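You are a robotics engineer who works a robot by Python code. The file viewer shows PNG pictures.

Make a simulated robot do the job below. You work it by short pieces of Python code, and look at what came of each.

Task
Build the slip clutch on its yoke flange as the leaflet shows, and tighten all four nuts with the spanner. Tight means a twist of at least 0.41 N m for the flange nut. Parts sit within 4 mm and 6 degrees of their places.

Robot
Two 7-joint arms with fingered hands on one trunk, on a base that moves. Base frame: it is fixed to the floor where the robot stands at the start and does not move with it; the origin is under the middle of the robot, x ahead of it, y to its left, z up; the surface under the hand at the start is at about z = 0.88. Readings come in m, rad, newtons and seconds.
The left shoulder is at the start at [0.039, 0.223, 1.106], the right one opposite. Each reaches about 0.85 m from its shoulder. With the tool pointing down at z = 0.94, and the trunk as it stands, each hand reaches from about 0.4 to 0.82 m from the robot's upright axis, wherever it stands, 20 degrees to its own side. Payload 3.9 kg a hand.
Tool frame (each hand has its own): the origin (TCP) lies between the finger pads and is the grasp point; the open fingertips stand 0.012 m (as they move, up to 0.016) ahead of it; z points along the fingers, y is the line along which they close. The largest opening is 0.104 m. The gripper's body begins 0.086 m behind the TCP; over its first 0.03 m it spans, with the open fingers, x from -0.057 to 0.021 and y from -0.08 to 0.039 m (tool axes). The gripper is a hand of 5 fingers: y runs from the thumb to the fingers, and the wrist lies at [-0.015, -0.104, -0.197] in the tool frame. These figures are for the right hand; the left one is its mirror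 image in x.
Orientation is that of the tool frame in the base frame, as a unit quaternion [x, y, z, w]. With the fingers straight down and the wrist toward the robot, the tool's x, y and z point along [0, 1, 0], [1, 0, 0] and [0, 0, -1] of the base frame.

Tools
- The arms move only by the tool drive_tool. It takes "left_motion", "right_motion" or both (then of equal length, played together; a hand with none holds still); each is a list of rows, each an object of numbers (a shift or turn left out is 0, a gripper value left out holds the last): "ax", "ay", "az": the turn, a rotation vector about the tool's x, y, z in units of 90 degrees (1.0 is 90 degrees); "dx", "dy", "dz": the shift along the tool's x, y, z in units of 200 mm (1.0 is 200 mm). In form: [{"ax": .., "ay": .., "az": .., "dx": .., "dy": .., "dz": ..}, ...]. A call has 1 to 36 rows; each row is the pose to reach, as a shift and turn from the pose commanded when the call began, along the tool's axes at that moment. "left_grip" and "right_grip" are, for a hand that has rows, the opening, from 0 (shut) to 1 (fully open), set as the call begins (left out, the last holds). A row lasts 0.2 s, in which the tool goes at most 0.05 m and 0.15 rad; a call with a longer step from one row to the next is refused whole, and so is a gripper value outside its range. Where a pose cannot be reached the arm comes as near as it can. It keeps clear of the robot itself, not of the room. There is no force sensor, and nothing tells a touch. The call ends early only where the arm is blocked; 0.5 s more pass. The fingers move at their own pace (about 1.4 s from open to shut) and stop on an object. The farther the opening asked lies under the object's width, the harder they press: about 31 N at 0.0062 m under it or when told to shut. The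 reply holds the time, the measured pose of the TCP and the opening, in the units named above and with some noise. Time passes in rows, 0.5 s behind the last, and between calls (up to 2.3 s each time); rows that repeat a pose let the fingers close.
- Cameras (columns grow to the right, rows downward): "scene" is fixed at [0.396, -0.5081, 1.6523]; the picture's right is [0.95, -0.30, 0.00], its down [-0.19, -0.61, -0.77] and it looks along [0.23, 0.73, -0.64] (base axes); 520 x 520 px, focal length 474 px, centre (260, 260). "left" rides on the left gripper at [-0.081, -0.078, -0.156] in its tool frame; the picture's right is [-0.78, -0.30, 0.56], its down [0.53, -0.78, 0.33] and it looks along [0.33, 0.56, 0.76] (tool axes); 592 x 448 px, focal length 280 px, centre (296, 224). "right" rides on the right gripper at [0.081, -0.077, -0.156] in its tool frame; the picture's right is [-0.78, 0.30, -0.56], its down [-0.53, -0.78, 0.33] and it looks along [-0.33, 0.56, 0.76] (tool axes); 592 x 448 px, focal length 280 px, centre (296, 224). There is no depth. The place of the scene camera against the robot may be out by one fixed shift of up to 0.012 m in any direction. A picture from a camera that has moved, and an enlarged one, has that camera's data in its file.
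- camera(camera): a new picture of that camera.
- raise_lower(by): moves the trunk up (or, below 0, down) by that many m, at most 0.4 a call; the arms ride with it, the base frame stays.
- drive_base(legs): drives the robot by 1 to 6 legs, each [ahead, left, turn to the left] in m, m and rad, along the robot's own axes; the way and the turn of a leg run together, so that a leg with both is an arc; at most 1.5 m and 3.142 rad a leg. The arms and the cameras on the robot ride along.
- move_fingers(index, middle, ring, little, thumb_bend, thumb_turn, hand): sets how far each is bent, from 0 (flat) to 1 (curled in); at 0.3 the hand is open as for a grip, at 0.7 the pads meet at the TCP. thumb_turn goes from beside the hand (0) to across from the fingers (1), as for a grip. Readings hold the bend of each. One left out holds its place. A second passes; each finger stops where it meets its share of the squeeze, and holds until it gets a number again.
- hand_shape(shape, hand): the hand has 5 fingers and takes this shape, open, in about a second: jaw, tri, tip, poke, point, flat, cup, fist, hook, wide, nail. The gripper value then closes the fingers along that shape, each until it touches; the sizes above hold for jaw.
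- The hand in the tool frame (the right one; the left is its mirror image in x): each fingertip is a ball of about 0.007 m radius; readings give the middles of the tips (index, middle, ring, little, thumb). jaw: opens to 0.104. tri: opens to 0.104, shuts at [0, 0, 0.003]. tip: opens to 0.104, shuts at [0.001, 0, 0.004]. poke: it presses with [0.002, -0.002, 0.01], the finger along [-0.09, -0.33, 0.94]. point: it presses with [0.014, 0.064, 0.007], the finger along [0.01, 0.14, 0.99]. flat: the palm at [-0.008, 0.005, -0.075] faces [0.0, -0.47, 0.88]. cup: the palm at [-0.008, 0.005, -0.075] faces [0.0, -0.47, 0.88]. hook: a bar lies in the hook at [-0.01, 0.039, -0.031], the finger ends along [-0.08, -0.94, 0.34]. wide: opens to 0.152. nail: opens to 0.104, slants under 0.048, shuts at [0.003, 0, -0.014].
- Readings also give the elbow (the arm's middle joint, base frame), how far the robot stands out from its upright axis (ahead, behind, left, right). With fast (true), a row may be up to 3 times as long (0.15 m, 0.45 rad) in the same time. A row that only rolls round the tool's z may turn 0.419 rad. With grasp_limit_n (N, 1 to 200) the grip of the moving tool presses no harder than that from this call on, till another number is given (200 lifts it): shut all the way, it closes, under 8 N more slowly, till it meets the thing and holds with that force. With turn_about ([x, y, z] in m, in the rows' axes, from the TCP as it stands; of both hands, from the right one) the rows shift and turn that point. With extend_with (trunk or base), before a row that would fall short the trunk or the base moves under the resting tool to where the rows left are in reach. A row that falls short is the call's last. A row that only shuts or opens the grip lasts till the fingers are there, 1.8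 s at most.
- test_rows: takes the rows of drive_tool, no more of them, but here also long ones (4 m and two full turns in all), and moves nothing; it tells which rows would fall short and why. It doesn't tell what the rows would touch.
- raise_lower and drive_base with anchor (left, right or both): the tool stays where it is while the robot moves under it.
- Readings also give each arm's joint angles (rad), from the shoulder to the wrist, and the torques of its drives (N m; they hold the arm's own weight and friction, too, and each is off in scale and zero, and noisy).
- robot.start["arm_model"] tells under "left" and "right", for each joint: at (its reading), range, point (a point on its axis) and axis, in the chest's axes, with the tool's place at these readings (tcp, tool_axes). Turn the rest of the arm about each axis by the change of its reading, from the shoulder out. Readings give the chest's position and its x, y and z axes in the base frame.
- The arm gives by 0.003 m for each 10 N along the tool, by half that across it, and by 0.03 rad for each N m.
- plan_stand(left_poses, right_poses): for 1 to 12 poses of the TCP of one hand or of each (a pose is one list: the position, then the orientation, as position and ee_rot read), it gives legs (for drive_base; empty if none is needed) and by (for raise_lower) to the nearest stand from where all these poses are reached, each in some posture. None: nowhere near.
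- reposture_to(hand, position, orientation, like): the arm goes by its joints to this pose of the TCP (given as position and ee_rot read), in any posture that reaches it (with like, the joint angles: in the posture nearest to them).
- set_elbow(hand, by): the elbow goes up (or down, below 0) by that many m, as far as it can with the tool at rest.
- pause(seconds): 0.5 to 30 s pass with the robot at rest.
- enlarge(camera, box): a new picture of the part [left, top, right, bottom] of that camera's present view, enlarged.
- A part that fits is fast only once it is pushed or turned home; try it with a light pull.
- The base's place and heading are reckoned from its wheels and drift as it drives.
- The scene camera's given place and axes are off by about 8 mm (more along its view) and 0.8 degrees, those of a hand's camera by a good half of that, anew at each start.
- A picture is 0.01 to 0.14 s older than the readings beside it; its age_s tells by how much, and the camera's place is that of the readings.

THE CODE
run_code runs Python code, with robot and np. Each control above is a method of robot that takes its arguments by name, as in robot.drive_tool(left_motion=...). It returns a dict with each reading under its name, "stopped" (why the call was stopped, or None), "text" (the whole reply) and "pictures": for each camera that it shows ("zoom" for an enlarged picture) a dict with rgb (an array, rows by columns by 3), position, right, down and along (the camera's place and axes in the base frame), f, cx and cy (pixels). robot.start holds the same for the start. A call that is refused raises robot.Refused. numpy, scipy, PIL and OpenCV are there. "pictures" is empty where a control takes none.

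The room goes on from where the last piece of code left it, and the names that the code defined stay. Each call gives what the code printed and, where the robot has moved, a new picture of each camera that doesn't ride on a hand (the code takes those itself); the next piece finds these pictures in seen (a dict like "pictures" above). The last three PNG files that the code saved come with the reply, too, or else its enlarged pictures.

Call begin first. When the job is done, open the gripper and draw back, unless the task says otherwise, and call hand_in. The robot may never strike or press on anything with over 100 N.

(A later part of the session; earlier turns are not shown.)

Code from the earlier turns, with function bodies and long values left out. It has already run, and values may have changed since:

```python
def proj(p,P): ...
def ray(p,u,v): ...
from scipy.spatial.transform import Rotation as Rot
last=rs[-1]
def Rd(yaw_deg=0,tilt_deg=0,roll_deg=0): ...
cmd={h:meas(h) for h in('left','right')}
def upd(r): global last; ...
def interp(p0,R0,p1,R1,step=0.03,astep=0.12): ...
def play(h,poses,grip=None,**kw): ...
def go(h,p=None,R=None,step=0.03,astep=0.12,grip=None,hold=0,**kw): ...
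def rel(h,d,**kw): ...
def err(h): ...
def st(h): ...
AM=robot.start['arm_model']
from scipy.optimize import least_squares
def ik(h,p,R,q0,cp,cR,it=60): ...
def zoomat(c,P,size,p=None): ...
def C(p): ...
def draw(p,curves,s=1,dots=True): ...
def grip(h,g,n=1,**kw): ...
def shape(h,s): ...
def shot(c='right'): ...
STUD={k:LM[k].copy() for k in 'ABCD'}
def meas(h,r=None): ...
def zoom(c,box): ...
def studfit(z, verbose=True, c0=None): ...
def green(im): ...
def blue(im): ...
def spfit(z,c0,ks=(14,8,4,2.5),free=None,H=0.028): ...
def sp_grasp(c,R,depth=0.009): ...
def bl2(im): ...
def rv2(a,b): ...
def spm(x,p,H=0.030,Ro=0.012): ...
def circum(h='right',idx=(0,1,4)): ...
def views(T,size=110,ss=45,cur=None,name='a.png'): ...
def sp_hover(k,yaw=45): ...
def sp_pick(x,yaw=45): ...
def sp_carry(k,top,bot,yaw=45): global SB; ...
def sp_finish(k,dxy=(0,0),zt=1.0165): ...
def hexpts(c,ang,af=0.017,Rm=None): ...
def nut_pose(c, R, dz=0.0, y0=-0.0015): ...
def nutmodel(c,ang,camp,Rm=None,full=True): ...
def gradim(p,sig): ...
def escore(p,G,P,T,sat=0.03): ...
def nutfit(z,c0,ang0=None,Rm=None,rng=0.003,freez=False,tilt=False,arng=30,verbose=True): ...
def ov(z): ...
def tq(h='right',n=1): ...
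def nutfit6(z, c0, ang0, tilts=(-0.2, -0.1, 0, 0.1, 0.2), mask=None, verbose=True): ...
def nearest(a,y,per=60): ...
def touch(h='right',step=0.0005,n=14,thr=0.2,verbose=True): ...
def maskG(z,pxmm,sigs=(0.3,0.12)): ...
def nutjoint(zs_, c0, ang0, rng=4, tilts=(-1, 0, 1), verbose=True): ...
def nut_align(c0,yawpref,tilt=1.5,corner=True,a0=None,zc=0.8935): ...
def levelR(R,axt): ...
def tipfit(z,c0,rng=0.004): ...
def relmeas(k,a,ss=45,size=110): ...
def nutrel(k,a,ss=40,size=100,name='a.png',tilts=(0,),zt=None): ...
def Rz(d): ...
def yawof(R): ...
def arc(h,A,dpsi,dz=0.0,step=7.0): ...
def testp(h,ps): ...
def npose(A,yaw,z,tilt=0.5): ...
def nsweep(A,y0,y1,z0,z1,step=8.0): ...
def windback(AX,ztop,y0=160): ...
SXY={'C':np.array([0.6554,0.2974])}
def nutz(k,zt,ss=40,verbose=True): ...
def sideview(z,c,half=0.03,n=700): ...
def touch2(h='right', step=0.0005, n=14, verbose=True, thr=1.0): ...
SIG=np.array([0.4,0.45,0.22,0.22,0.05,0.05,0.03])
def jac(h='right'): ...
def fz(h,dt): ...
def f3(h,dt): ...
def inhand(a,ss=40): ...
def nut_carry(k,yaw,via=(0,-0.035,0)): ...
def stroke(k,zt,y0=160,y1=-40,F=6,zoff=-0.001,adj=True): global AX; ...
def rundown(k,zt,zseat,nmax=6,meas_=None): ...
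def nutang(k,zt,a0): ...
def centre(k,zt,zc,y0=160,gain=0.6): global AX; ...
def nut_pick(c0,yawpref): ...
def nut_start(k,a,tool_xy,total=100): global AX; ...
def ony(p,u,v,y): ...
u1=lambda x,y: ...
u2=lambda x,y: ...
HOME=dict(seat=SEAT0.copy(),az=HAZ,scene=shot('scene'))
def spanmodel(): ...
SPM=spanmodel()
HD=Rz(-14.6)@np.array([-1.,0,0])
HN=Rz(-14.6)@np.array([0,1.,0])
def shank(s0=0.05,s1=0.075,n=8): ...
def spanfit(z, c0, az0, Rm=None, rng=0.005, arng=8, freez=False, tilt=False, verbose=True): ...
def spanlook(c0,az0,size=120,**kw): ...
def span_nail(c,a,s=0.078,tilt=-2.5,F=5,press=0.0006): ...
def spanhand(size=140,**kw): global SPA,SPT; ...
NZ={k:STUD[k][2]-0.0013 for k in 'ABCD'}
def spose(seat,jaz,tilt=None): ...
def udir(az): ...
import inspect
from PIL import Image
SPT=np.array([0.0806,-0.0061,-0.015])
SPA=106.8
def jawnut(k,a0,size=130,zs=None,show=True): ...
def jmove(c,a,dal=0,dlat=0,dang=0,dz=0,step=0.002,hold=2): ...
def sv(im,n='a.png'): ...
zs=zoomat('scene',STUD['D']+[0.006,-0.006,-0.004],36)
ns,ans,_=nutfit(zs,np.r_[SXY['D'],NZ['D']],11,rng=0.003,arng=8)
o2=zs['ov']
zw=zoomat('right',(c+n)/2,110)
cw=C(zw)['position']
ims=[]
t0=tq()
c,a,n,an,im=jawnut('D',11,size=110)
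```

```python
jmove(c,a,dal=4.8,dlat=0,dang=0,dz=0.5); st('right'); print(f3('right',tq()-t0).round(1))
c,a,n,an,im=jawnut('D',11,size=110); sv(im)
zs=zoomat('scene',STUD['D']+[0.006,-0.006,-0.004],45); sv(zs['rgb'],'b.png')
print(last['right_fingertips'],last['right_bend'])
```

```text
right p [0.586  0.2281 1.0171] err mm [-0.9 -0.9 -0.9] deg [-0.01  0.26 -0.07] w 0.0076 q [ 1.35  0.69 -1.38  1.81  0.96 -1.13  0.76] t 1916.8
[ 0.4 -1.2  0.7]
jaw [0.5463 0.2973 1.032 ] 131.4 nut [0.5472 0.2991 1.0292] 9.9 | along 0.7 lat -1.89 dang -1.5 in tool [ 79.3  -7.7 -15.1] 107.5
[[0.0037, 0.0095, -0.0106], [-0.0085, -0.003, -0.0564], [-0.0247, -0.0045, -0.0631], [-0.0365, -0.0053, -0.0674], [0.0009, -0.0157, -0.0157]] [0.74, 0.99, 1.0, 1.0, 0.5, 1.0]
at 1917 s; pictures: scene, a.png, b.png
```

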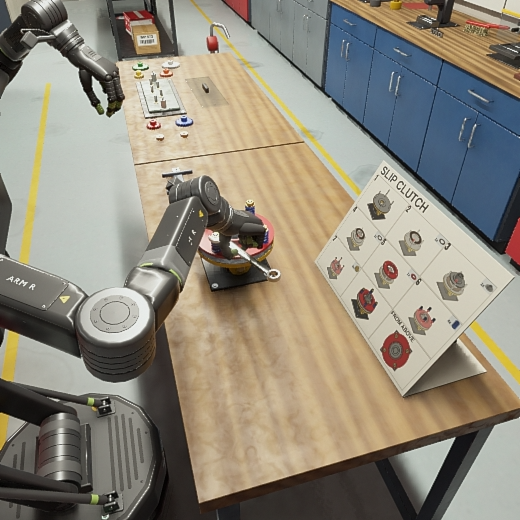

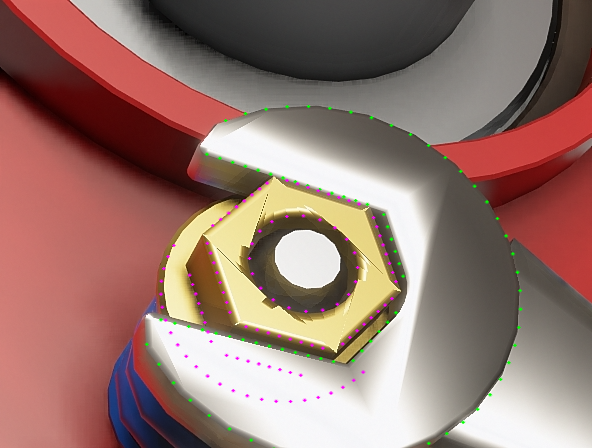

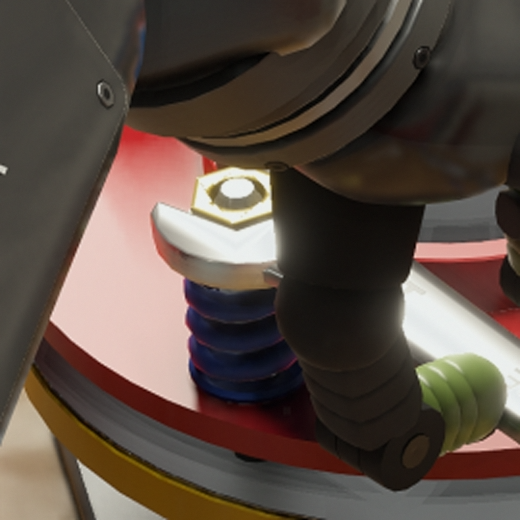

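```python
def fdir(dt,u,h='right'):
    j=(np.array(u)@jac(h)[:3])/SIG; return (j@(dt/SIG))/(j@j), 1/np.sqrt(j@j)
def tqa(n=3):
    T=[tq()]
    for i in range(n-1): upd(robot.pause(seconds=0.5)); T.append(tq())
    return np.mean(T,0)
def sweep(A,n,step=2.0,Fmax=5,base_t=None,dzper=-0.0015/360):
    b=[tq()] if base_t is None else [base_t]
    for i in range(n):
        ps=arc('right',A,-step,dzper*step); r=play('right',ps+[ps[-1]])
        p,R=meas('right'); d=p[:2]-np.array(A[:2]); phi=np.degrees(np.arctan2(d[1],d[0])); u=udir(phi-90)
        F,sg=fdir(tq()-b[0],u); T=np.array(last['right_fingertips'])
        print(f'phi {phi:.1f} yaw {yawof(R):.1f} F {F:.1f}+-{sg:.1f} f3',f3('right',tq()-b[0]).round(1),'err',err('right')[0].round(1),'tips y',T[0,1],T[4,1],tq())
        if F>Fmax or r.get('stopped'): break
    return F
p0,R0=cmd['right']; AD=p0+R0@np.array([0.0800,-0.0075,-0.015]); print(AD)
tb=tqa(4); print(tb)
sweep(AD,6,base_t=tb)
c,a,n,an,im=jawnut('D',3,size=110); sv(im)
```

```text
[0.5469 0.2988 1.0326]
[15.7575  0.5825  8.11    0.8975  0.1925  0.8525  0.205 ]
phi -61.5 yaw 21.9 F 0.4+-0.3 f3 [-0.6  2.  -0.2] err [ 1.2 -0.2 -0.5] tips y 0.0098 -0.0173 [15.57  1.12  8.38  0.15 -0.14  0.46  0.22]
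phi -64.8 yaw 19.9 F 0.6+-0.3 f3 [ 0.3  1.1 -0.2] err [-0.3 -1.5 -2.4] tips y 0.0105 -0.0173 [15.58  0.32  8.22  0.68  0.12  0.59  0.24]
phi -66.7 yaw 17.9 F 0.8+-0.3 f3 [ 0.2  1.8 -0.1] err [-0.1 -1.4 -2.7] tips y 0.0105 -0.0178 [15.59  0.65  8.05  0.6   0.02  0.45  0.2 ]
phi -68.2 yaw 15.9 F 0.4+-0.3 f3 [ 0.1  1.  -0.1] err [ 0.8 -1.9  0.2] tips y 0.0105 -0.0172 [15.08  0.8   8.06  1.13  0.06  0.61  0.2 ]
phi -70.3 yaw 13.9 F 0.2+-0.3 f3 [-0.5  1.   0.6] err [ 0.1 -0.6 -0.6] tips y 0.0105 -0.0172 [15.55  0.1   7.57  1.   -0.02  0.57  0.21]
phi -72.2 yaw 11.9 F -0.1+-0.3 f3 [-1.2  0.9  1.3] err [ 0.1 -0.5 -0.8] tips y 0.0105 -0.0167 [14.56  0.12  7.53  1.11 -0.12  0.56  0.24]
jaw [0.546  0.2968 1.0313] 119.0 nut [0.5471 0.2981 1.0292] 58.1 | along 0.6 lat -1.56 dang -0.9 in tool [ 78.7  -8.9 -15.1] 107.1
at 1922 s; pictures: scene, a.png
```

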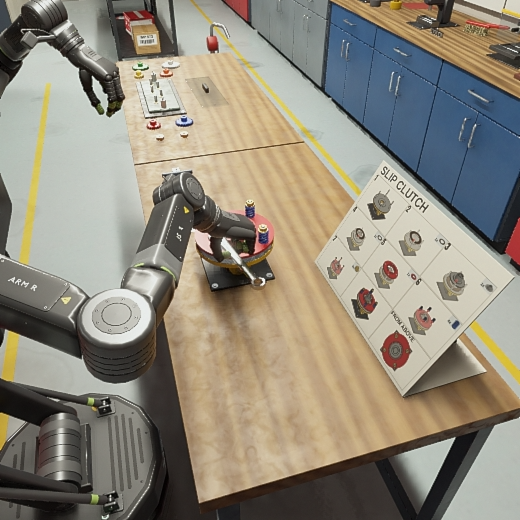

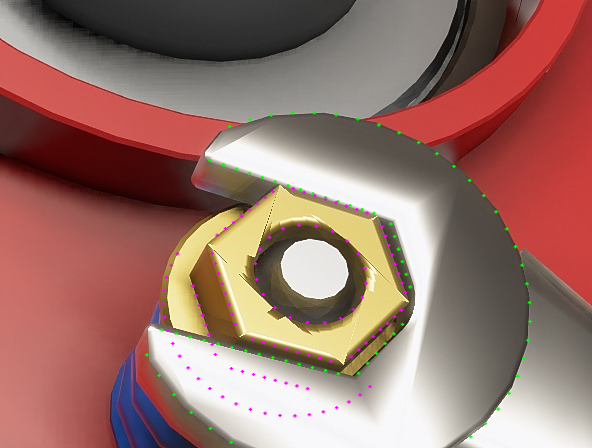

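```python
def sweep(A,n,step=3.0,Fmax=4,hist=None,dzper=-0.0015/360,verbose=True):
    b=[tq()] if hist is None else hist
    for i in range(n):
        ps=arc('right',A,-step,dzper*step); r=play('right',ps+[ps[-1]])
        p,R=meas('right'); d=p[:2]-np.array(A[:2]); phi=np.degrees(np.arctan2(d[1],d[0])); u=udir(phi-90)
        ref=np.mean(b[-3:],0); F,sg=fdir(tq()-ref,u); T=np.array(last['right_fingertips'])
        if verbose: print(f'phi {phi:.1f} yaw {yawof(R):.1f} F {F:.1f}+-{sg:.1f} f3',f3('right',tq()-ref).round(1),'tips y',T[0,1],T[4,1],tq())
        if F<0.8: b.append(tq())
        if F>Fmax or r.get('stopped'): break
    return F,b
F,hb=sweep(AD,10,step=3)
st('right')
c,a,n,an,im=jawnut('D',(yawof(meas('right')[1])+SPA)%60,size=110); sv(im)
```

```text
phi -74.8 yaw 8.7 F -0.1+-0.3 f3 [ 0.8 -0.8 -1.1] tips y 0.0105 -0.0167 [14.69 -0.57  7.94  1.71 -0.03  0.74  0.28]
phi -77.3 yaw 6.2 F 0.4+-0.3 f3 [ 0.4  1.3 -0.4] tips y 0.0105 -0.0167 [14.53  0.55  7.81  1.22 -0.13  0.4   0.18]
phi -80.4 yaw 2.9 F 0.5+-0.2 f3 [ 0.7  0.3 -0.4] tips y 0.0105 -0.0167 [14.93  0.66  7.72  1.41 -0.01  0.48  0.26]
phi -84.8 yaw -0.2 F -0.3+-0.2 f3 [-0.4 -0.1  0.2] tips y 0.0105 -0.0167 [15.26 -0.44  7.85  0.99 -0.07  0.56  0.26]
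phi -87.3 yaw -3.2 F 0.3+-0.2 f3 [-0.4 -0.3  1.2] tips y 0.0105 -0.0167 [14.06 -0.42  7.53  1.11 -0.01  0.48  0.26]
phi -89.8 yaw -6.2 F -0.8+-0.2 f3 [-1.3  0.9  0.9] tips y 0.0105 -0.0167 [14.39  0.47  7.16  1.09 -0.29  0.37  0.19]
phi -93.3 yaw -9.2 F -0.3+-0.2 f3 [-0.2  0.6  0. ] tips y 0.0105 -0.0167 [14.04 -0.21  7.51  1.06 -0.22  0.33  0.24]
phi -96.4 yaw -12.2 F -0.2+-0.2 f3 [-0.1  0.6 -0. ] tips y 0.0105 -0.0167 [14.07 -0.27  7.02  1.31 -0.27  0.23  0.24]
phi -98.8 yaw -15.0 F 0.3+-0.2 f3 [0.2 0.4 0.3] tips y 0.0105 -0.0167 [14.02 -0.19  7.26  0.8  -0.17  0.19  0.23]
phi -102.1 yaw -18.2 F 0.4+-0.2 f3 [ 0.3 -0.2  0.1] tips y 0.0105 -0.0167 [13.97 -0.66  7.35  0.96 -0.12  0.27  0.26]
right p [0.5301 0.2202 1.0179] err mm [0.1 0.  0.1] deg [ 0.08  0.03 -0.23] w 0.0092 q [ 1.32  0.56 -1.38  2.02  0.7  -1.78  1.62] t 1928.4
jaw [0.5446 0.2989 1.0327] 89.8 nut [0.5467 0.2994 1.0292] 29.2 | along 0.5 lat -2.11 dang -0.6 in tool [ 79.3 -10.2 -15.2] 108.1
at 1928 s; pictures: scene, a.png
```

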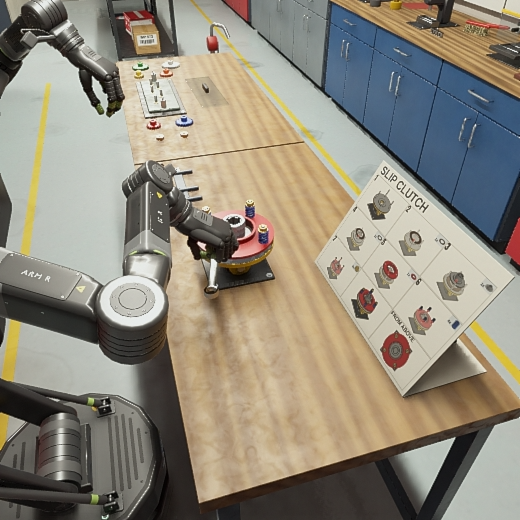

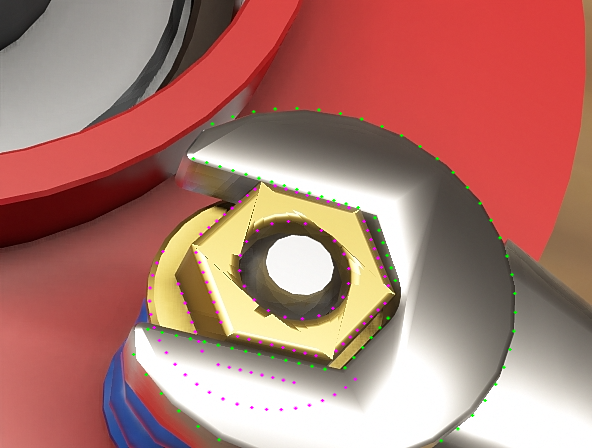

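```python
F,hb=sweep(AD,3,step=3,hist=hb); st('right')
c,a,n,an,im=jawnut('D',(yawof(meas('right')[1])+SPA)%60,size=110)
play('right',arc('right',AD,1.0)); 
jmove(c,a+1,dal=-12,step=0.003); c1,a1,n1,an1,im=jawnut('D',an,size=120); sv(im,'b.png')
jmove(c,a+1,dal=-12,step=0.003); st('right')
c,a,n,an,im=jawnut('D',an,size=130); sv(im)
S0,A0=SPT.copy(),SPA
spanhand(); spanhand(size=120); SPT,SPA=S0,A0
zs=zoomat('scene',STUD['D']+[0.0,-0.012,-0.004],50); sv(zs['rgb'],'c.png')
```

```text
phi -105.1 yaw -21.0 F 0.5+-0.2 f3 [-0.1 -1.8  0.3] tips y 0.0105 -0.0167 [14.58 -1.47  7.27  1.05 -0.09  0.63  0.29]
phi -107.8 yaw -24.2 F -0.1+-0.2 f3 [-0.4 -0.7  0.1] tips y 0.0105 -0.0167 [14.1  -1.24  7.3   1.07 -0.18  0.53  0.29]
phi -110.5 yaw -26.8 F 0.4+-0.2 f3 [0.2 0.3 0.6] tips y 0.0105 -0.0167 [14.5  -0.49  6.67  1.29 -0.07  0.44  0.21]
right p [0.5189 0.2236 1.0177] err mm [ 1.  -0.2 -0.1] deg [ 0.15 -0.12  0.25] w 0.0092 q [ 1.33  0.5  -1.42  2.01  0.72 -1.9   1.79] t 1930.5
jaw [0.5447 0.2997 1.0327] 80.4 nut [0.5469 0.2996 1.0292] 21.6 | along 0.3 lat -2.14 dang 1.2 in tool [ 79.6 -10.5 -15.2] 107.1
jaw [0.544  0.289  1.0312] 85.5 nut [0.5467 0.2996 1.0292] 23.0 | along 10.7 lat -1.85 dang -2.5 in tool [ 82.4  -8.8 -15.1] 111.5
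right p [0.5163 0.1999 1.0175] err mm [ 0.7  0.3 -0.3] deg [0.11 0.14 0.07] w 0.0002 q [ 1.42  0.59 -1.5   2.06  0.78 -1.81  1.81] t 1934.4
jaw [0.5474 0.2774 1.0323] 82.8 nut [0.5469 0.2996 1.0292] 22.1 | along 22.0 lat 3.24 dang -0.7 in tool [ 83.3  -5.3 -15. ] 108.7
span [0.5487 0.277  1.0297] az 78.1 score 0.15 axis [-0.048 -0.004  0.999]
   in tool [ 83.5  -4.1 -12.4] jaw az - yaw 104.0
span [0.5505 0.2762 1.0264] az 78.5 score 0.16 axis [-0.086 -0.023  0.996]
   in tool [83.6 -2.3 -9. ] jaw az - yaw 104.4
at 1934 s; pictures: scene, b.png, a.png, c.png
```

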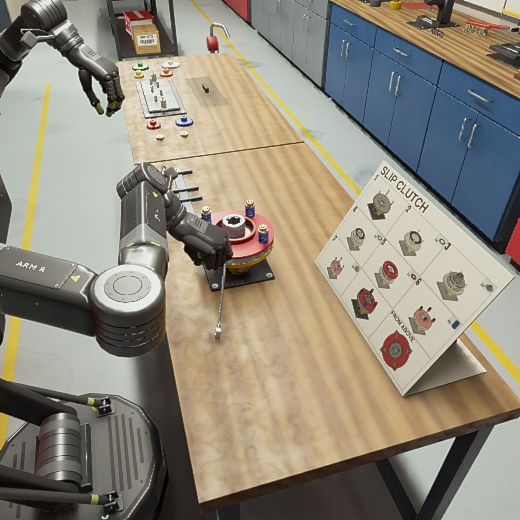

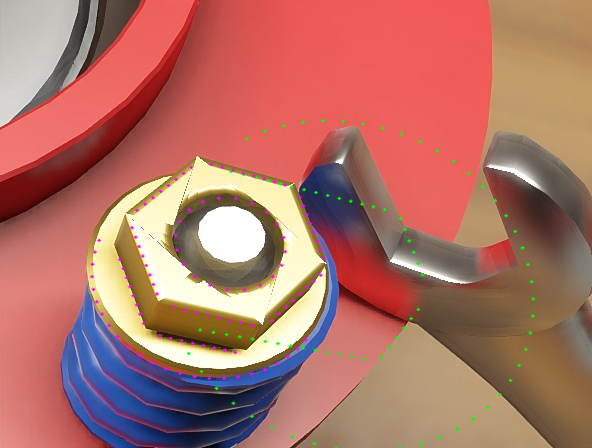

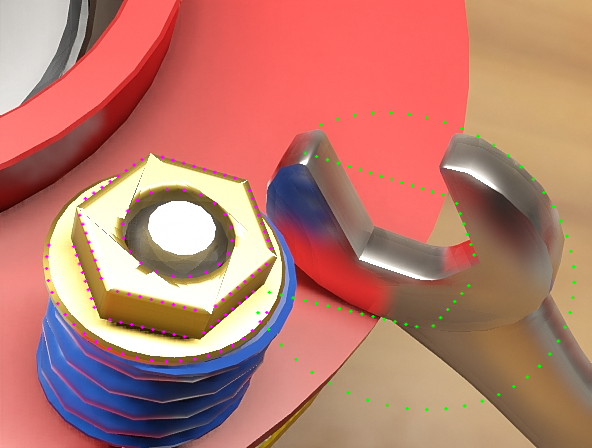

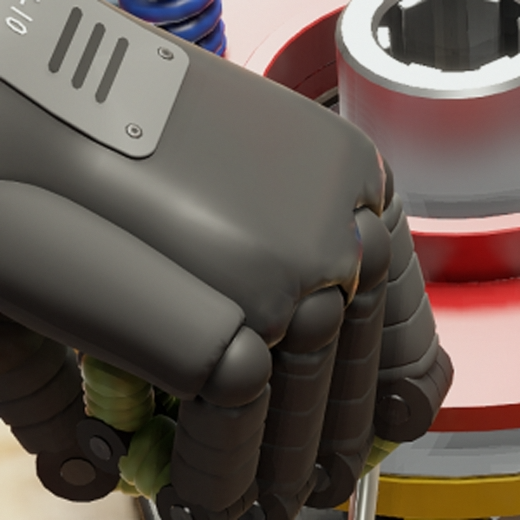

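```python
v=shot('right'); sv(v['rgb'])
p,R=meas('right')
z=zoomat('right',p+R@np.array([0,0,-0.015]),200); sv(z['rgb'],'b.png')
zs=zoomat('scene',p+[0,-0.02,0],130); sv(zs['rgb'],'c.png')
print(last['right_fingertips'],last['right_bend'])
```

```text
[[0.0052, 0.0029, -0.0131], [-0.0084, -0.0025, -0.0591], [-0.0261, -0.0054, -0.0649], [-0.0372, -0.0063, -0.0694], [0.0017, -0.0069, -0.0156]] [0.77, 1.0, 1.0, 1.0, 0.51, 1.0]
at 1934 s; pictures: a.png, b.png, c.png
```

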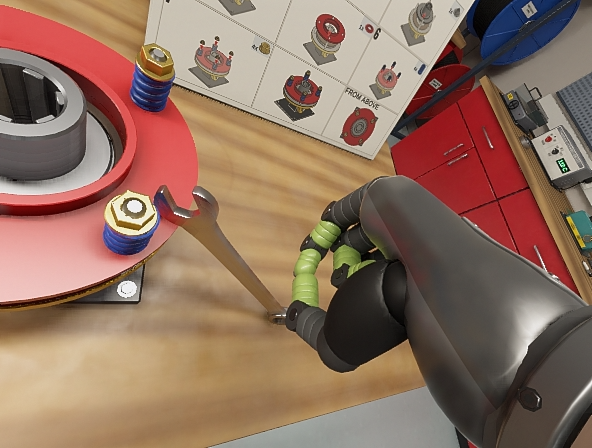

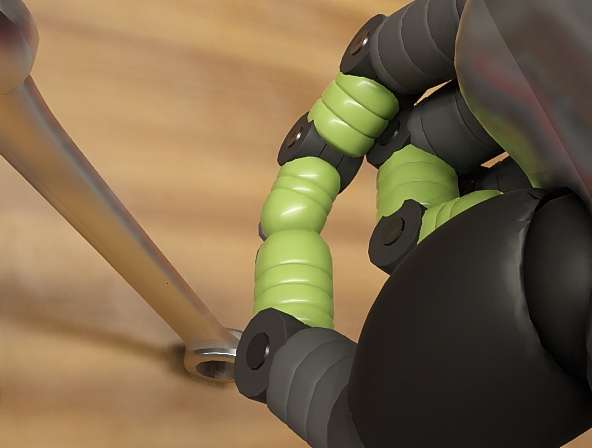

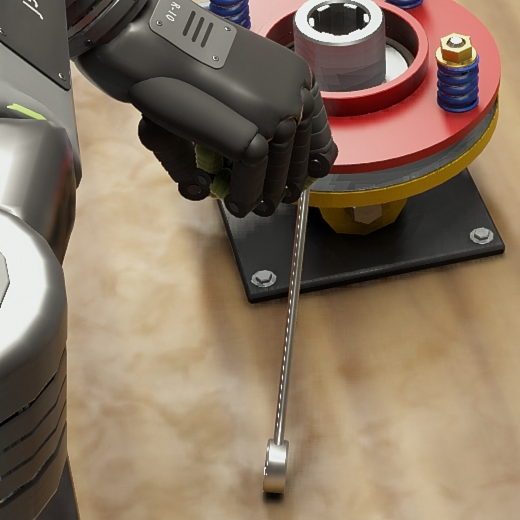

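```python
v1=shot('right'); z1=zoomat('right',[0.545,0.275,1.01],170)
rel('right',[0,0,0.06],step=0.015,hold=1)
p,R=cmd['right']
go('right',[0.50,0.16,1.12],Rd(-10,0),step=0.02,hold=2); st('right')
v2=shot('right'); sv(v2['rgb'])
z2=zoomat('right',[0.54,0.25,0.99],260); sv(z2['rgb'],'b.png')
zs=zoomat('scene',[0.53,0.21,0.96],130); sv(zs['rgb'],'c.png')
```

```text
right p [0.4986 0.1604 1.1202] err mm [-1.4  0.4  0.2] deg [-0.15  0.18  0.02] w 0.0002 q [ 1.7   0.82 -1.45  2.16  1.11 -1.64  1.46] t 1937.6
at 1938 s; pictures: scene, a.png, b.png, c.png
```

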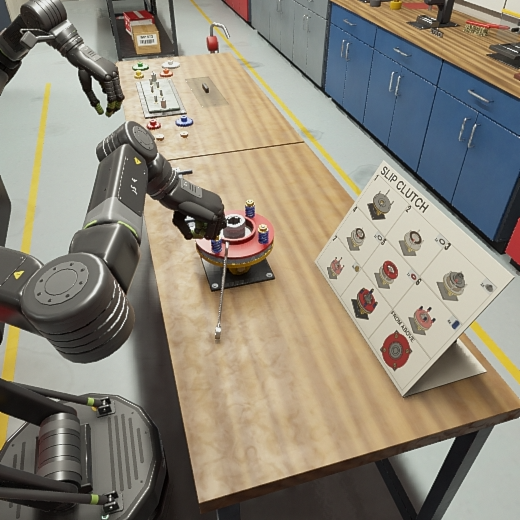

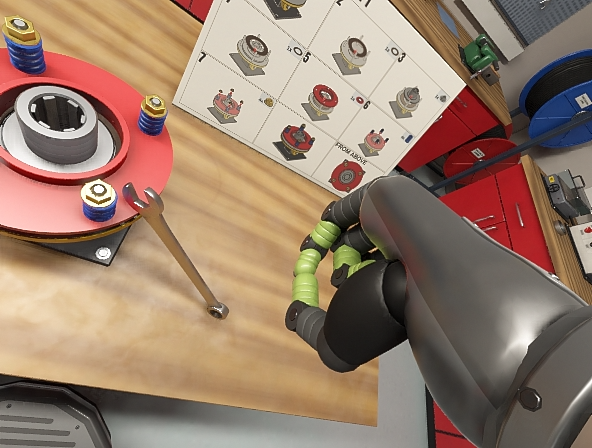

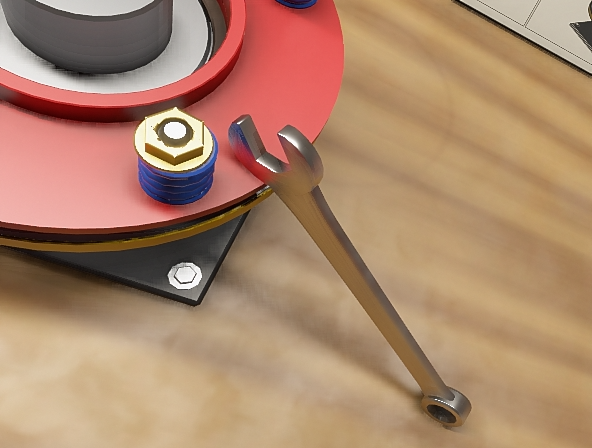

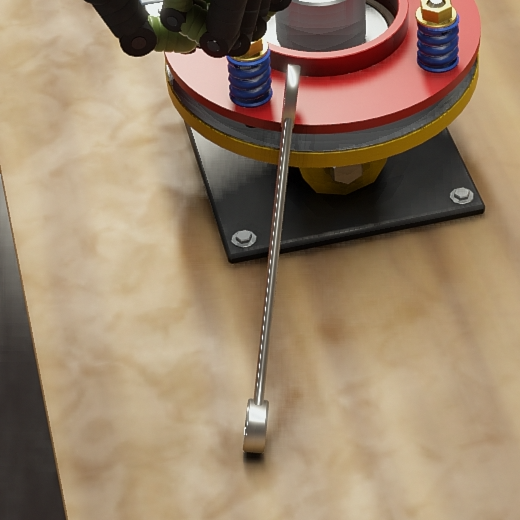

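```python
print(HOME)
z=zoom('right',[200,70,400,200]); sv(z['rgb'])
```

```text
{'seat': array([0.483 , 0.0467, 0.8855]), 'az': 80.05, 'scene': {'position': array([ 0.396 , -0.508 ,  1.6523]), 'right': array([ 0.954 , -0.2999,  0.    ]), 'down': array([-0.1927, -0.6131, -0.7661]), 'along': array([ 0.2297,  0.7309, -0.6427]), 'f': 474.4, 'cx': 260.0, 'cy': 260.0, 'age_s': 0.073, 'rgb': array([[[ 67,  76,  81],
        [ 64,  73,  77],
        [ 65,  73,  77],
        ...,
        [217, 213, 200],
        [215, 212, 198],
        [214, 211, 197]],

       [[ 65,  72,  77],
        [ 64,  72,  77],
        [ 64,  72,  76],
        ...,
        [215, 212, 199],
        [216, 212, 199],
        [215, 212, 198]],

       [[ 67,  74,  79],
        [ 64,  72,  77],
        [ 65,  72,  77],
        ...,
        [215, 211, 198],
        [215, 211, 198],
        [216, 212, 198]],

       ...,

       [[ 89,  86,  81],
        [ 88,  87,  81],
        [ 89,  87,  81],
        ...,
        [180, 184, 178],
        [179, 184, 177],
        [178, 184, 176]],

       [[ 88,  86,  81],
        [ 88,  86,  80],
        [ 88,  86,  80],
        ...,
        [180, 185, 178],
        [180, 185, 178],
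        [180, 185, 178]],

       [[ 84,  84,  77],
        [ 86,  85,  78],
        [ 89,  87,  79],
        ...,
        [181, 185, 178],
        [180, 185, 178],
        [179, 183, 177]]], shape=(520, 520, 3), dtype=uint8), 'cam': 'scene'}}
at 1938 s; pictures: a.png
```

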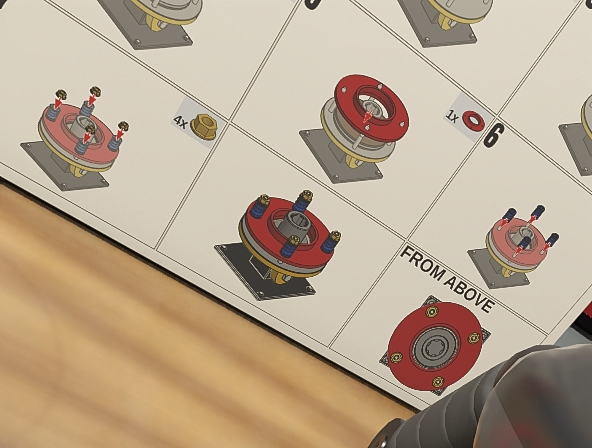

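```python
import time
def flatpose(k,phi,beta,L=0.10,z=1.026):
    # thumb on top: y down; head direction = cos b x + sin b z
    xa=phi+180-beta; R=np.column_stack([udir(xa),[0,0,-1.],udir(xa+90)])
    return np.r_[STUD[k][:2],z]+L*udir(phi),R
rng_=np.random.default_rng(0); lo,hi=np.array(AM['right']['range']).T
def chestat(bx,by,hd,zc=1.2446):
    return np.array([bx,by,zc])+Rz(hd)@np.array([-0.0257,0.002,0]),Rz(hd)
def iks(h,p,R,cp,cR,q0=None,n=6):
    lo,hi=np.array(AM[h]['range']).T
    for i in range(n):
        q,ok=ik(h,p,R,q0 if (i==0 and q0 is not None) else lo+(hi-lo)*(0.2+0.6*rng_.random(7)),cp,cR,it=50)
        if ok: return q
    return None
OUT={'A':135,'B':45,'C':-45,'D':225}
t0_=time.time()
for k,bs in (('A',(0.05,0.45,0)),('A',(0.0,0.55,0)),('D',(0.0,0.4,0)),('B',(0.2,0.55,0)),('B',(0.25,0.75,-20)),('C',(0.2,0.3,0)),('C',(0.25,0.1,30))):
    cp,cR=chestat(*bs)
    for beta in (0,45,90,135,180):
        s=''; q=None
        for phi in OUT[k]+np.arange(-90,91,15):
            q=iks('right',*flatpose(k,phi,beta),cp,cR,q,n=4); s+='#' if q is not None else '.'
        print(k,bs,beta,s)
    if time.time()-t0_>100: break
```

```text
A (0.05, 0.45, 0) 0 #############
A (0.05, 0.45, 0) 45 ....#########
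A (0.05, 0.45, 0) 90 ......#######
A (0.05, 0.45, 0) 135 ........#####
A (0.05, 0.45, 0) 180 .........####
A (0.0, 0.55, 0) 0 #############
A (0.0, 0.55, 0) 45 ..#####.#####
A (0.0, 0.55, 0) 90 ....#########
A (0.0, 0.55, 0) 135 ......#######
A (0.0, 0.55, 0) 180 ........#####
D (0.0, 0.4, 0) 0 #######......
D (0.0, 0.4, 0) 45 #########....
D (0.0, 0.4, 0) 90 ###########..
D (0.0, 0.4, 0) 135 .############
D (0.0, 0.4, 0) 180 ..###########
B (0.2, 0.55, 0) 0 ....#########
B (0.2, 0.55, 0) 45 .......######
B (0.2, 0.55, 0) 90 .........####
B (0.2, 0.55, 0) 135 ##.........##
B (0.2, 0.55, 0) 180 ######......#
B (0.25, 0.75, -20) 0 ...##########
B (0.25, 0.75, -20) 45 ......#######
B (0.25, 0.75, -20) 90 ........#####
B (0.25, 0.75, -20) 135 ............#
B (0.25, 0.75, -20) 180 ###........##
C (0.2, 0.3, 0) 0 ###..........
C (0.2, 0.3, 0) 45 ####.........
C (0.2, 0.3, 0) 90 ######.......
C (0.2, 0.3, 0) 135 ########.....
C (0.2, 0.3, 0) 180 ############.
C (0.25, 0.1, 30) 0 #####........
C (0.25, 0.1, 30) 45 ######.......
C (0.25, 0.1, 30) 90 ..######.....
C (0.25, 0.1, 30) 135 ###.#######..
C (0.25, 0.1, 30) 180 .############
at 1938 s; pictures: none, as the robot has not moved
```

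```python
shape_=inspect.getsource(shape); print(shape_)
go('right',[0.53,0.15,1.10],Rd(25,0),step=0.02,hold=2); st('right')
v3=shot('right'); z3=zoomat('right',[0.54,0.21,0.96],230); sv(z3['rgb'])
zs=zoomat('scene',[0.54,0.21,0.96],120); sv(zs['rgb'],'b.png')
sv(z1['rgb'],'c.png')
```

```text
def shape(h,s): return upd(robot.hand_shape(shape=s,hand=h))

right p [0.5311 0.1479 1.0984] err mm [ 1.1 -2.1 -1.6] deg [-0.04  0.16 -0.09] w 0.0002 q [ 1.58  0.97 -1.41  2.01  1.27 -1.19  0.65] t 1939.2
at 1939 s; pictures: scene, a.png, b.png, c.png
```

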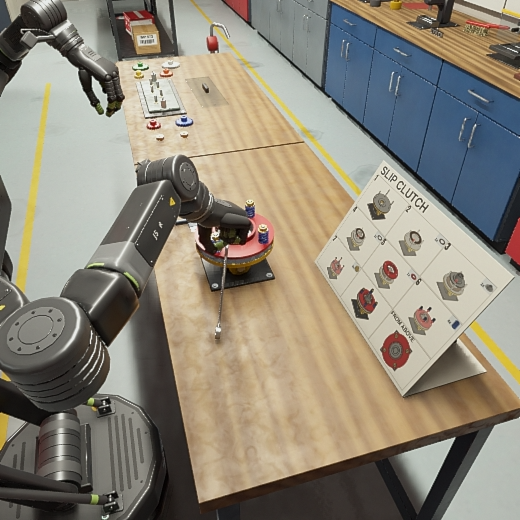

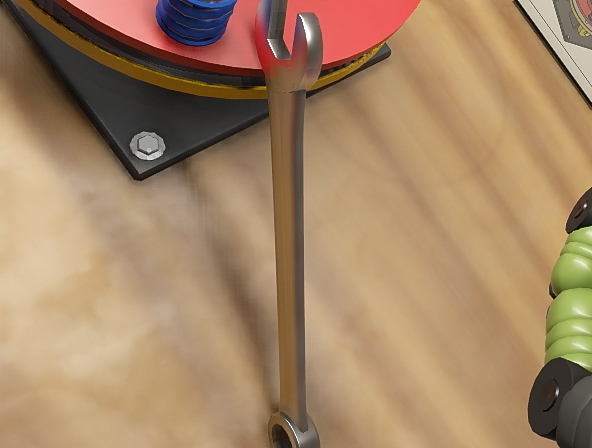

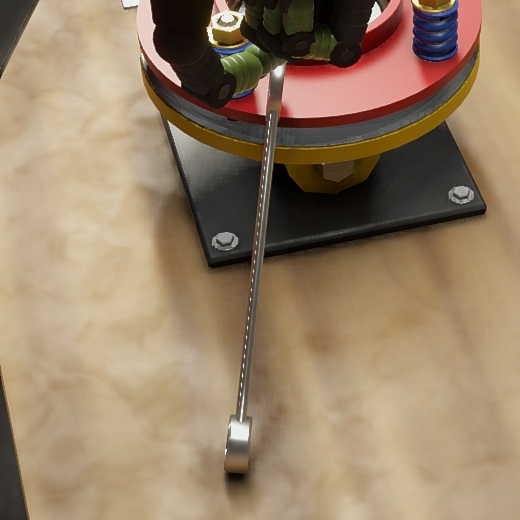

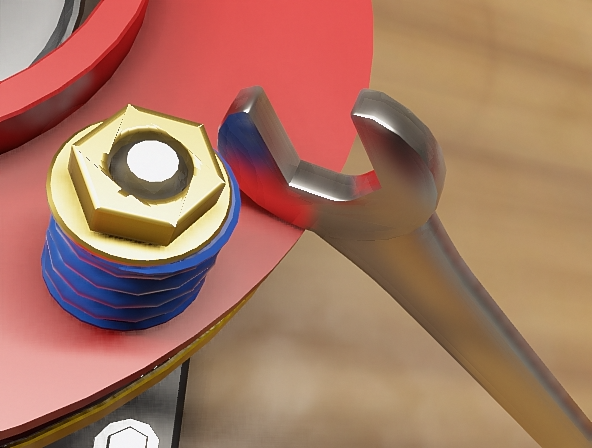

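```python
print(HD,HN)
def rayc(z,uv): p=C(z); return p['position'],ray(p,*uv)
res_={}
for chir in (1,-1):
    # body frame: x jaw axis, z = normal of the face seen (toward -x of world); y = z x x ; chir=1: the seen face is the original top
    hd=np.array([HD[0],HD[1]*chir,0])
    def mod(x):
        Rb=Rot.from_rotvec(x[3:6]).as_matrix()@R00; c=x[:3]; f=lambda q:c+Rb@np.array(q)
        return Rb,f
    e=np.array([0.2,0.78,0.6]); e/=np.linalg.norm(e); nz=np.array([-0.97,0.25,0]); nz-=e*(nz@e); nz/=np.linalg.norm(nz); R00=np.column_stack([e,np.cross(nz,e),nz]); print(R00[:,1])
    sg=-np.sign(R00[2,1])  # sign of body y for the lower prong
    def rr(x):
        Rb,f=mod(x); Lr=x[6]; o=[]
        lt=f([0.0137,0.009*sg,0]); ut=f([0.0137,-0.009*sg,0]); lf=f([-0.0049,0.00885*sg,0]); rc=f(hd*Lr+[0,0,0.0015]); rm=f(hd*Lr+[0,0,-0.003]); hm_=f(hd*0.03+[0,0,-0.003])
        for z,P,uv,w in ((z1,lt,(244,113),1),(z1,ut,(354,113),1),(z1,lf,(288,183),1),(z2,lt,(238,127),2),(z2,ut,(279,136),2),(z2,lf,(255,158),2),(z2,rc,(440,410),2),(z3,rc,(280,436),1.5),(z3,ut,(302,15),1),(zs,rm,(238,445),2)):
            o+=list((proj(C(z),P)[0]-uv)*w)
        u,v=proj(C(zs),hm_)[0]; o.append(2*(u-(272.5-(v-115)*0.1)))
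        return np.array(o)
    s=least_squares(rr,np.r_[0.56,0.275,1.01,0,0,0,0.183],x_scale=[1e-3]*3+[1e-2]*3+[1e-3])
    Rb,f=mod(s.x); print(chir,'cost',s.cost,s.x.round(4),'normal',Rb[:,2].round(3),'handle',(Rb@hd).round(3),'ring',f(hd*s.x[6]+[0,0,-0.003]).round(4)); print(s.fun.round(0))
    res_[chir]=(s.x[:3],Rb,hd,s.x[6])
```

```text
[-0.9677  0.2521  0.    ] [0.2521 0.9677 0.    ]
[ 0.1491  0.5786 -0.8019]
1 cost 3134.5615743190097 [ 0.559   0.2698  1.0153 -0.1011  0.1673 -0.0243  0.1895] normal [-0.951  0.279  0.134] handle [-0.293 -0.674 -0.678] ring [0.5063 0.1412 0.8865]
[  1.  15. -28. -15.  38.  11.   4.   4. -21. -27.  34.  16. -15.  -2.  -7.  -3. -10. -19.   7.   7.  -2.]
[ 0.1491  0.5786 -0.8019]
-1 cost 136.05747471046502 [ 0.5594  0.2718  1.0109  0.3436  0.0716 -0.0476  0.186 ] normal [-0.95   0.268  0.158] handle [-0.306 -0.709 -0.636] ring [0.5054 0.1391 0.8922]
[ 1.  1. -1.  4. -3.  5.  4. -8.  3. -6.  3.  3. -3.  1. -0.  4. -5. -3.  4. -1. -2.]
at 1939 s; pictures: none, as the robot has not moved
```

```python
cS,RbS,hdS,LR=res_[-1]
def flatgrasp(cS,RbS,hd,L=0.105,beta=10,zt=0.002):
    h=-(RbS@hd); y=-RbS[:,2]; z0=np.cross(h,y); b=np.radians(beta)
    R=np.column_stack([np.cos(b)*h-np.sin(b)*z0,y,np.sin(b)*h+np.cos(b)*z0]); G=cS+RbS@(hd*L+[0,0,-0.003])
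    return G-R@[0,0,zt],R
pG,RG=flatgrasp(cS,RbS,hdS); print(pG,RG)
rel('right',[-0.02,-0.03,0.0],step=0.02)
shape('right','tri'); grip('right',0.0,2,grasp_limit_n=10); print('shut',last['right_fingertips'],last['right_bend'])
grip('right',0.1,2); print(last['right_fingertips'],last['right_width'])
grip('right',0.3,2); print(last['right_fingertips'],last['right_width'])
pre=pG-0.07*RG[:,2]
ps=interp(*cmd['right'],pre,RG,0.03,0.12)+interp(pre,RG,pG,RG,0.02,0.1); print(pre,testp('right',ps))
```

```text
[0.53  0.195 0.945] [[ 0.2909  0.9504  0.1099]
 [ 0.5849 -0.2676  0.7657]
 [ 0.7571 -0.1585 -0.6337]]
shut [[0.0089, 0.0017, 0.0042], [-0.0091, 0.0015, 0.0035], [-0.0243, -0.0057, -0.0571], [-0.0357, -0.0085, -0.0625], [0.0, -0.0058, 0.0027]] [0.71, 0.71, 0.96, 0.97, 0.7, 1.0]
[[0.0089, 0.0122, 0.0039], [-0.009, 0.0116, 0.004], [-0.0247, -0.0075, -0.0561], [-0.0362, -0.008, -0.062], [0.0, -0.0126, 0.0025]] 0.0095
[[0.0094, 0.0229, 0.0047], [-0.0092, 0.0218, 0.0042], [-0.0247, -0.0075, -0.0561], [-0.0362, -0.008, -0.062], [0.0001, -0.0232, 0.0026]] 0.0297
[0.5223 0.1414 0.9893] every row is in reach
at 1948 s; pictures: scene
```

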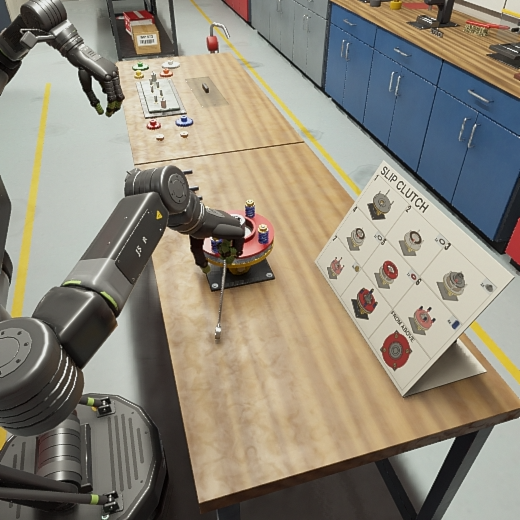

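```python
go('right',pre,RG,step=0.02,astep=0.1); go('right',pG-0.045*RG[:,2],RG,step=0.01,hold=2); st('right')
def spanpts(cS,RbS,hd,LR=0.186):
    chir=np.sign(hd[1])*np.sign(HD[1]); hn=np.array([-hd[1],hd[0],0])
    H=SPM[0]@RbS.T+cS
    s=np.linspace(0.03,0.17,30)[:,None]; M=(s*hd+[0,0,-0.001])@RbS.T+cS
    t=np.linspace(0,2*np.pi,24)[:,None]; Rg=(hd*LR+0.0135*np.c_[np.cos(t),np.sin(t),0*t]+[0,0,0.0015])@RbS.T+cS
    return [H,M,Rg]
z4=zoomat('right',pG+[0.0,0.02,0.02],300); sv(draw(z4,spanpts(cS,RbS,hdS)+[pG[None]]))
v=shot('right'); sv(draw(v,spanpts(cS,RbS,hdS),s=2),'b.png')
```

```text
right p [0.5257 0.1599 0.9724] err mm [ 0.7 -0.7 -1.1] deg [0.05 0.24 0.19] w 0.0297 q [ 0.97  1.15 -1.35  2.04  0.75 -0.52  1.82] t 1952.0
at 1952 s; pictures: scene, a.png, b.png
```

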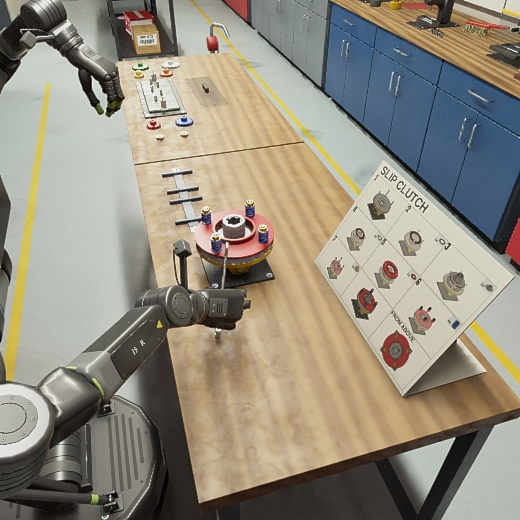

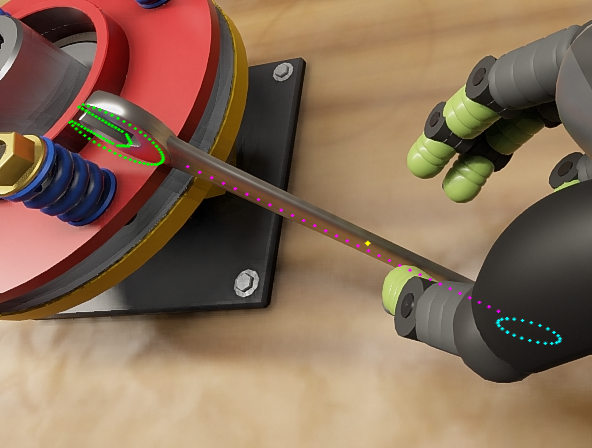

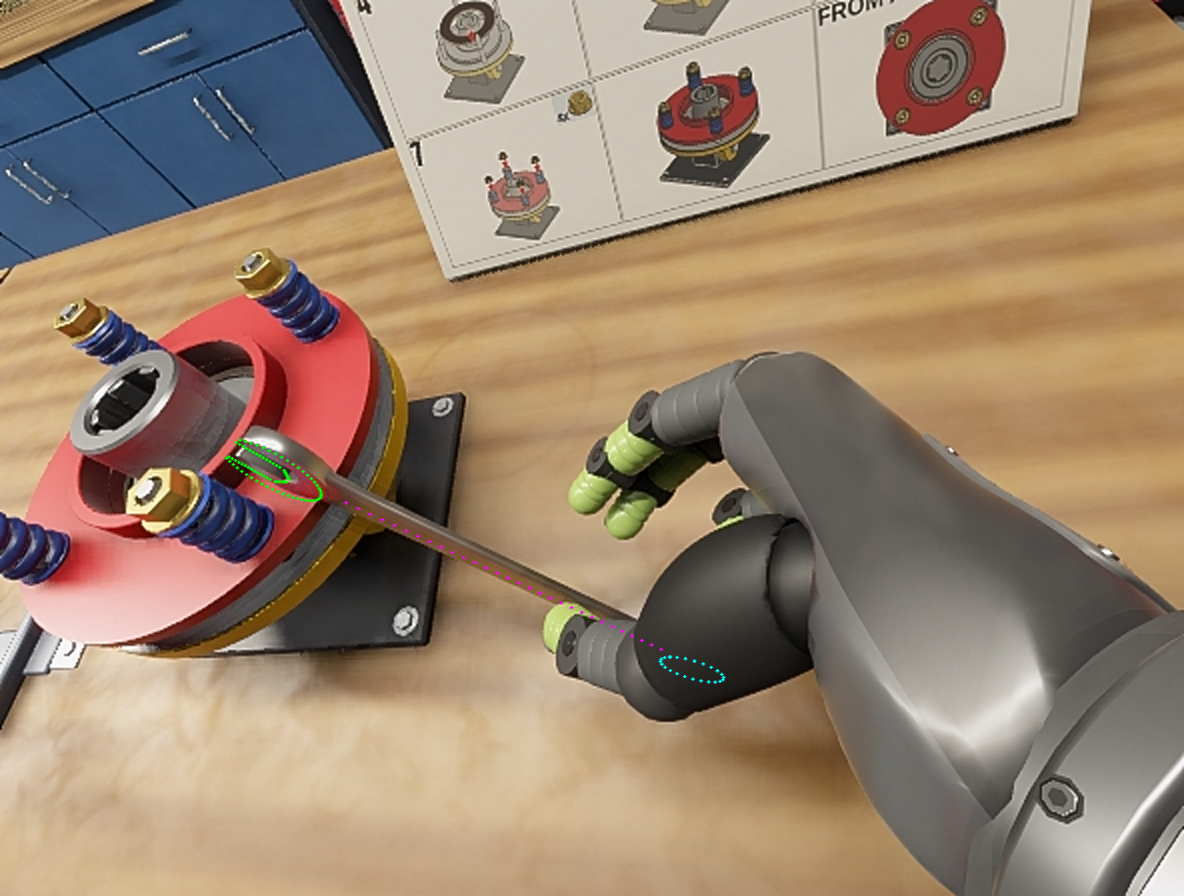

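```python
go('right',pG-0.015*RG[:,2],RG,step=0.008,hold=1); go('right',pG,RG,step=0.004,hold=3); st('right')
z5=zoomat('right',pG+[0.0,0.02,0.02],240); sv(draw(z5,spanpts(cS,RbS,hdS)+[pG[None]]))
z6=zoomat('right',pG,120); sv(draw(z6,spanpts(cS,RbS,hdS)+[pG[None]]),'b.png')
p,R=meas('right'); print('handle point in tool',(R.T@(cS+RbS@(hdS*0.105+[0,0,-0.003])-p)*1000).round(1))
```

```text
right p [0.5305 0.195  0.944 ] err mm [ 0.5 -0.  -1. ] deg [-0.07  0.14  0.24] w 0.0297 q [ 0.92  1.03 -1.34  2.    0.59 -0.57  1.94] t 1954.8
handle point in tool [ 0.6 -0.7  1.4]
at 1955 s; pictures: scene, a.png, b.png
```

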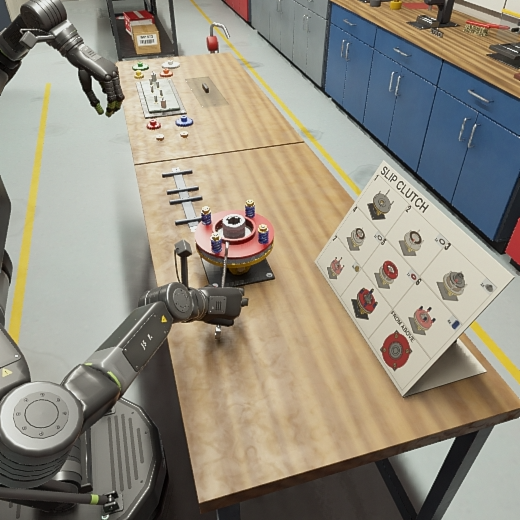

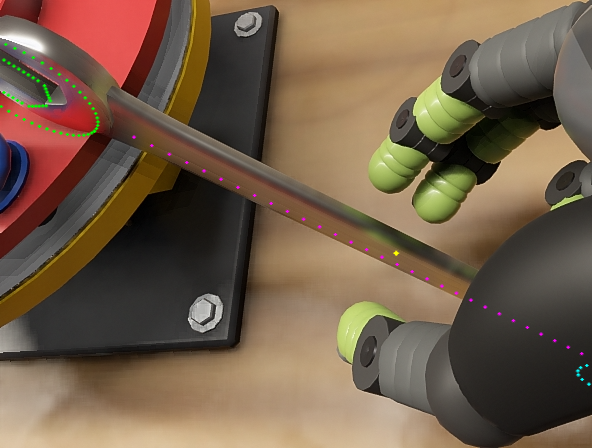

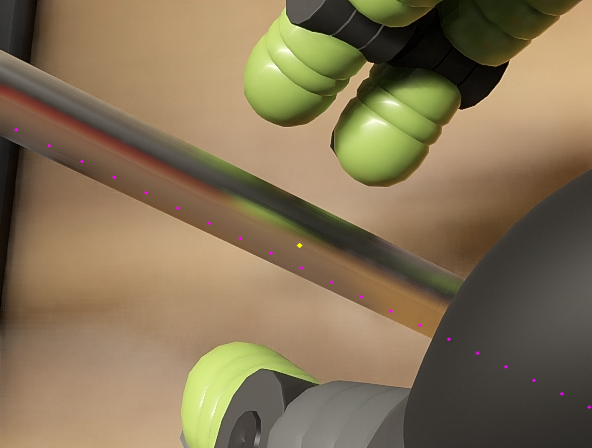

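```python
go('right',pG-0.0012*RG[:,2],RG,hold=1)
grip('right',0.14,2,grasp_limit_n=10); print(last['right_fingertips'])
grip('right',0.0,2,grasp_limit_n=10); grip('right',0.0,3); print(last['right_fingertips'],last['right_width'],last['right_bend'])
z5=zoomat('right',pG+[0.0,0.03,0.03],280); sv(draw(z5,spanpts(cS,RbS,hdS)+[pG[None]]))
z6=zoomat('right',pG,120); p,R=meas('right'); T=np.array(last['right_fingertips'])
mid=(T[4]+(T[0]+T[1])/2)/2
line=np.array([p+R@(mid+s*np.array([np.cos(np.radians(10)),0,np.sin(np.radians(10))])+[0,-0.002,0]) for s in np.linspace(-0.02,0.05,20)])
sv(draw(z6,[line]),'b.png')
```

```text
[[0.0073, 0.0125, 0.0047], [-0.0088, 0.013, 0.0038], [-0.0247, -0.0075, -0.0561], [-0.0362, -0.008, -0.062], [-0.0002, -0.0127, 0.0026]]
[[0.0084, -0.0003, 0.0034], [-0.0108, -0.0006, 0.0021], [-0.0256, -0.0042, -0.0648], [-0.0371, -0.0065, -0.0711], [-0.0004, 0.0028, -0.0004]] 0.0001 [0.72, 0.72, 1.0, 1.0, 0.74, 1.0]
at 1961 s; pictures: scene, a.png, b.png
```

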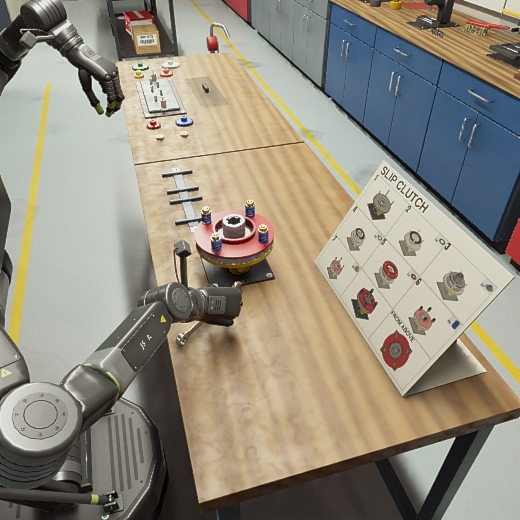

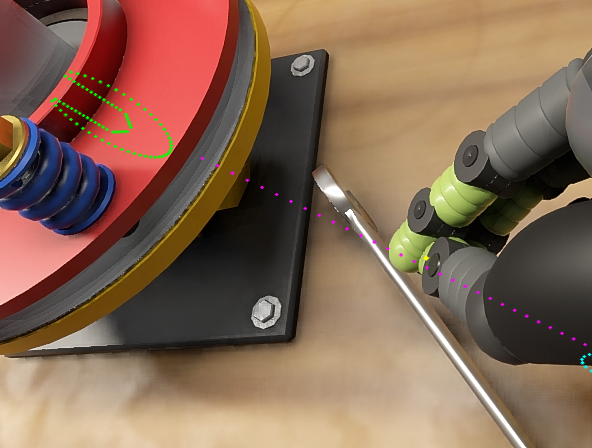

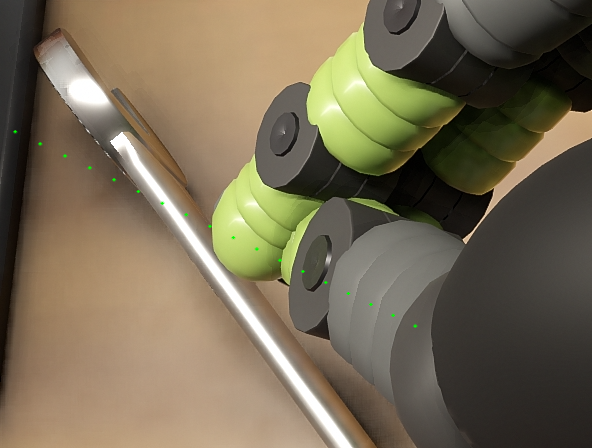

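```python
va=shot('right')
go('right',cmd['right'][0]-0.06*RG[:,2]+[0,0,0.04],RG,step=0.02)
go('right',[0.55,0.08,1.06],Rd(5,0),step=0.02,astep=0.1,hold=2); st('right')
vb=shot('right'); sv(vb['rgb'])
zb=zoomat('right',[0.52,0.19,0.89],300); sv(zb['rgb'],'b.png')
zs=zoomat('scene',[0.52,0.19,0.89],130); sv(zs['rgb'],'c.png')
```

```text
right p [0.5516 0.0808 1.0592] err mm [ 1.6  0.8 -0.8] deg [-0.25  0.07 -0.22] w 0.0001 q [ 1.52  1.05 -1.46  1.99  1.07 -1.22  0.92] t 1964.6
at 1965 s; pictures: scene, a.png, b.png, c.png
```

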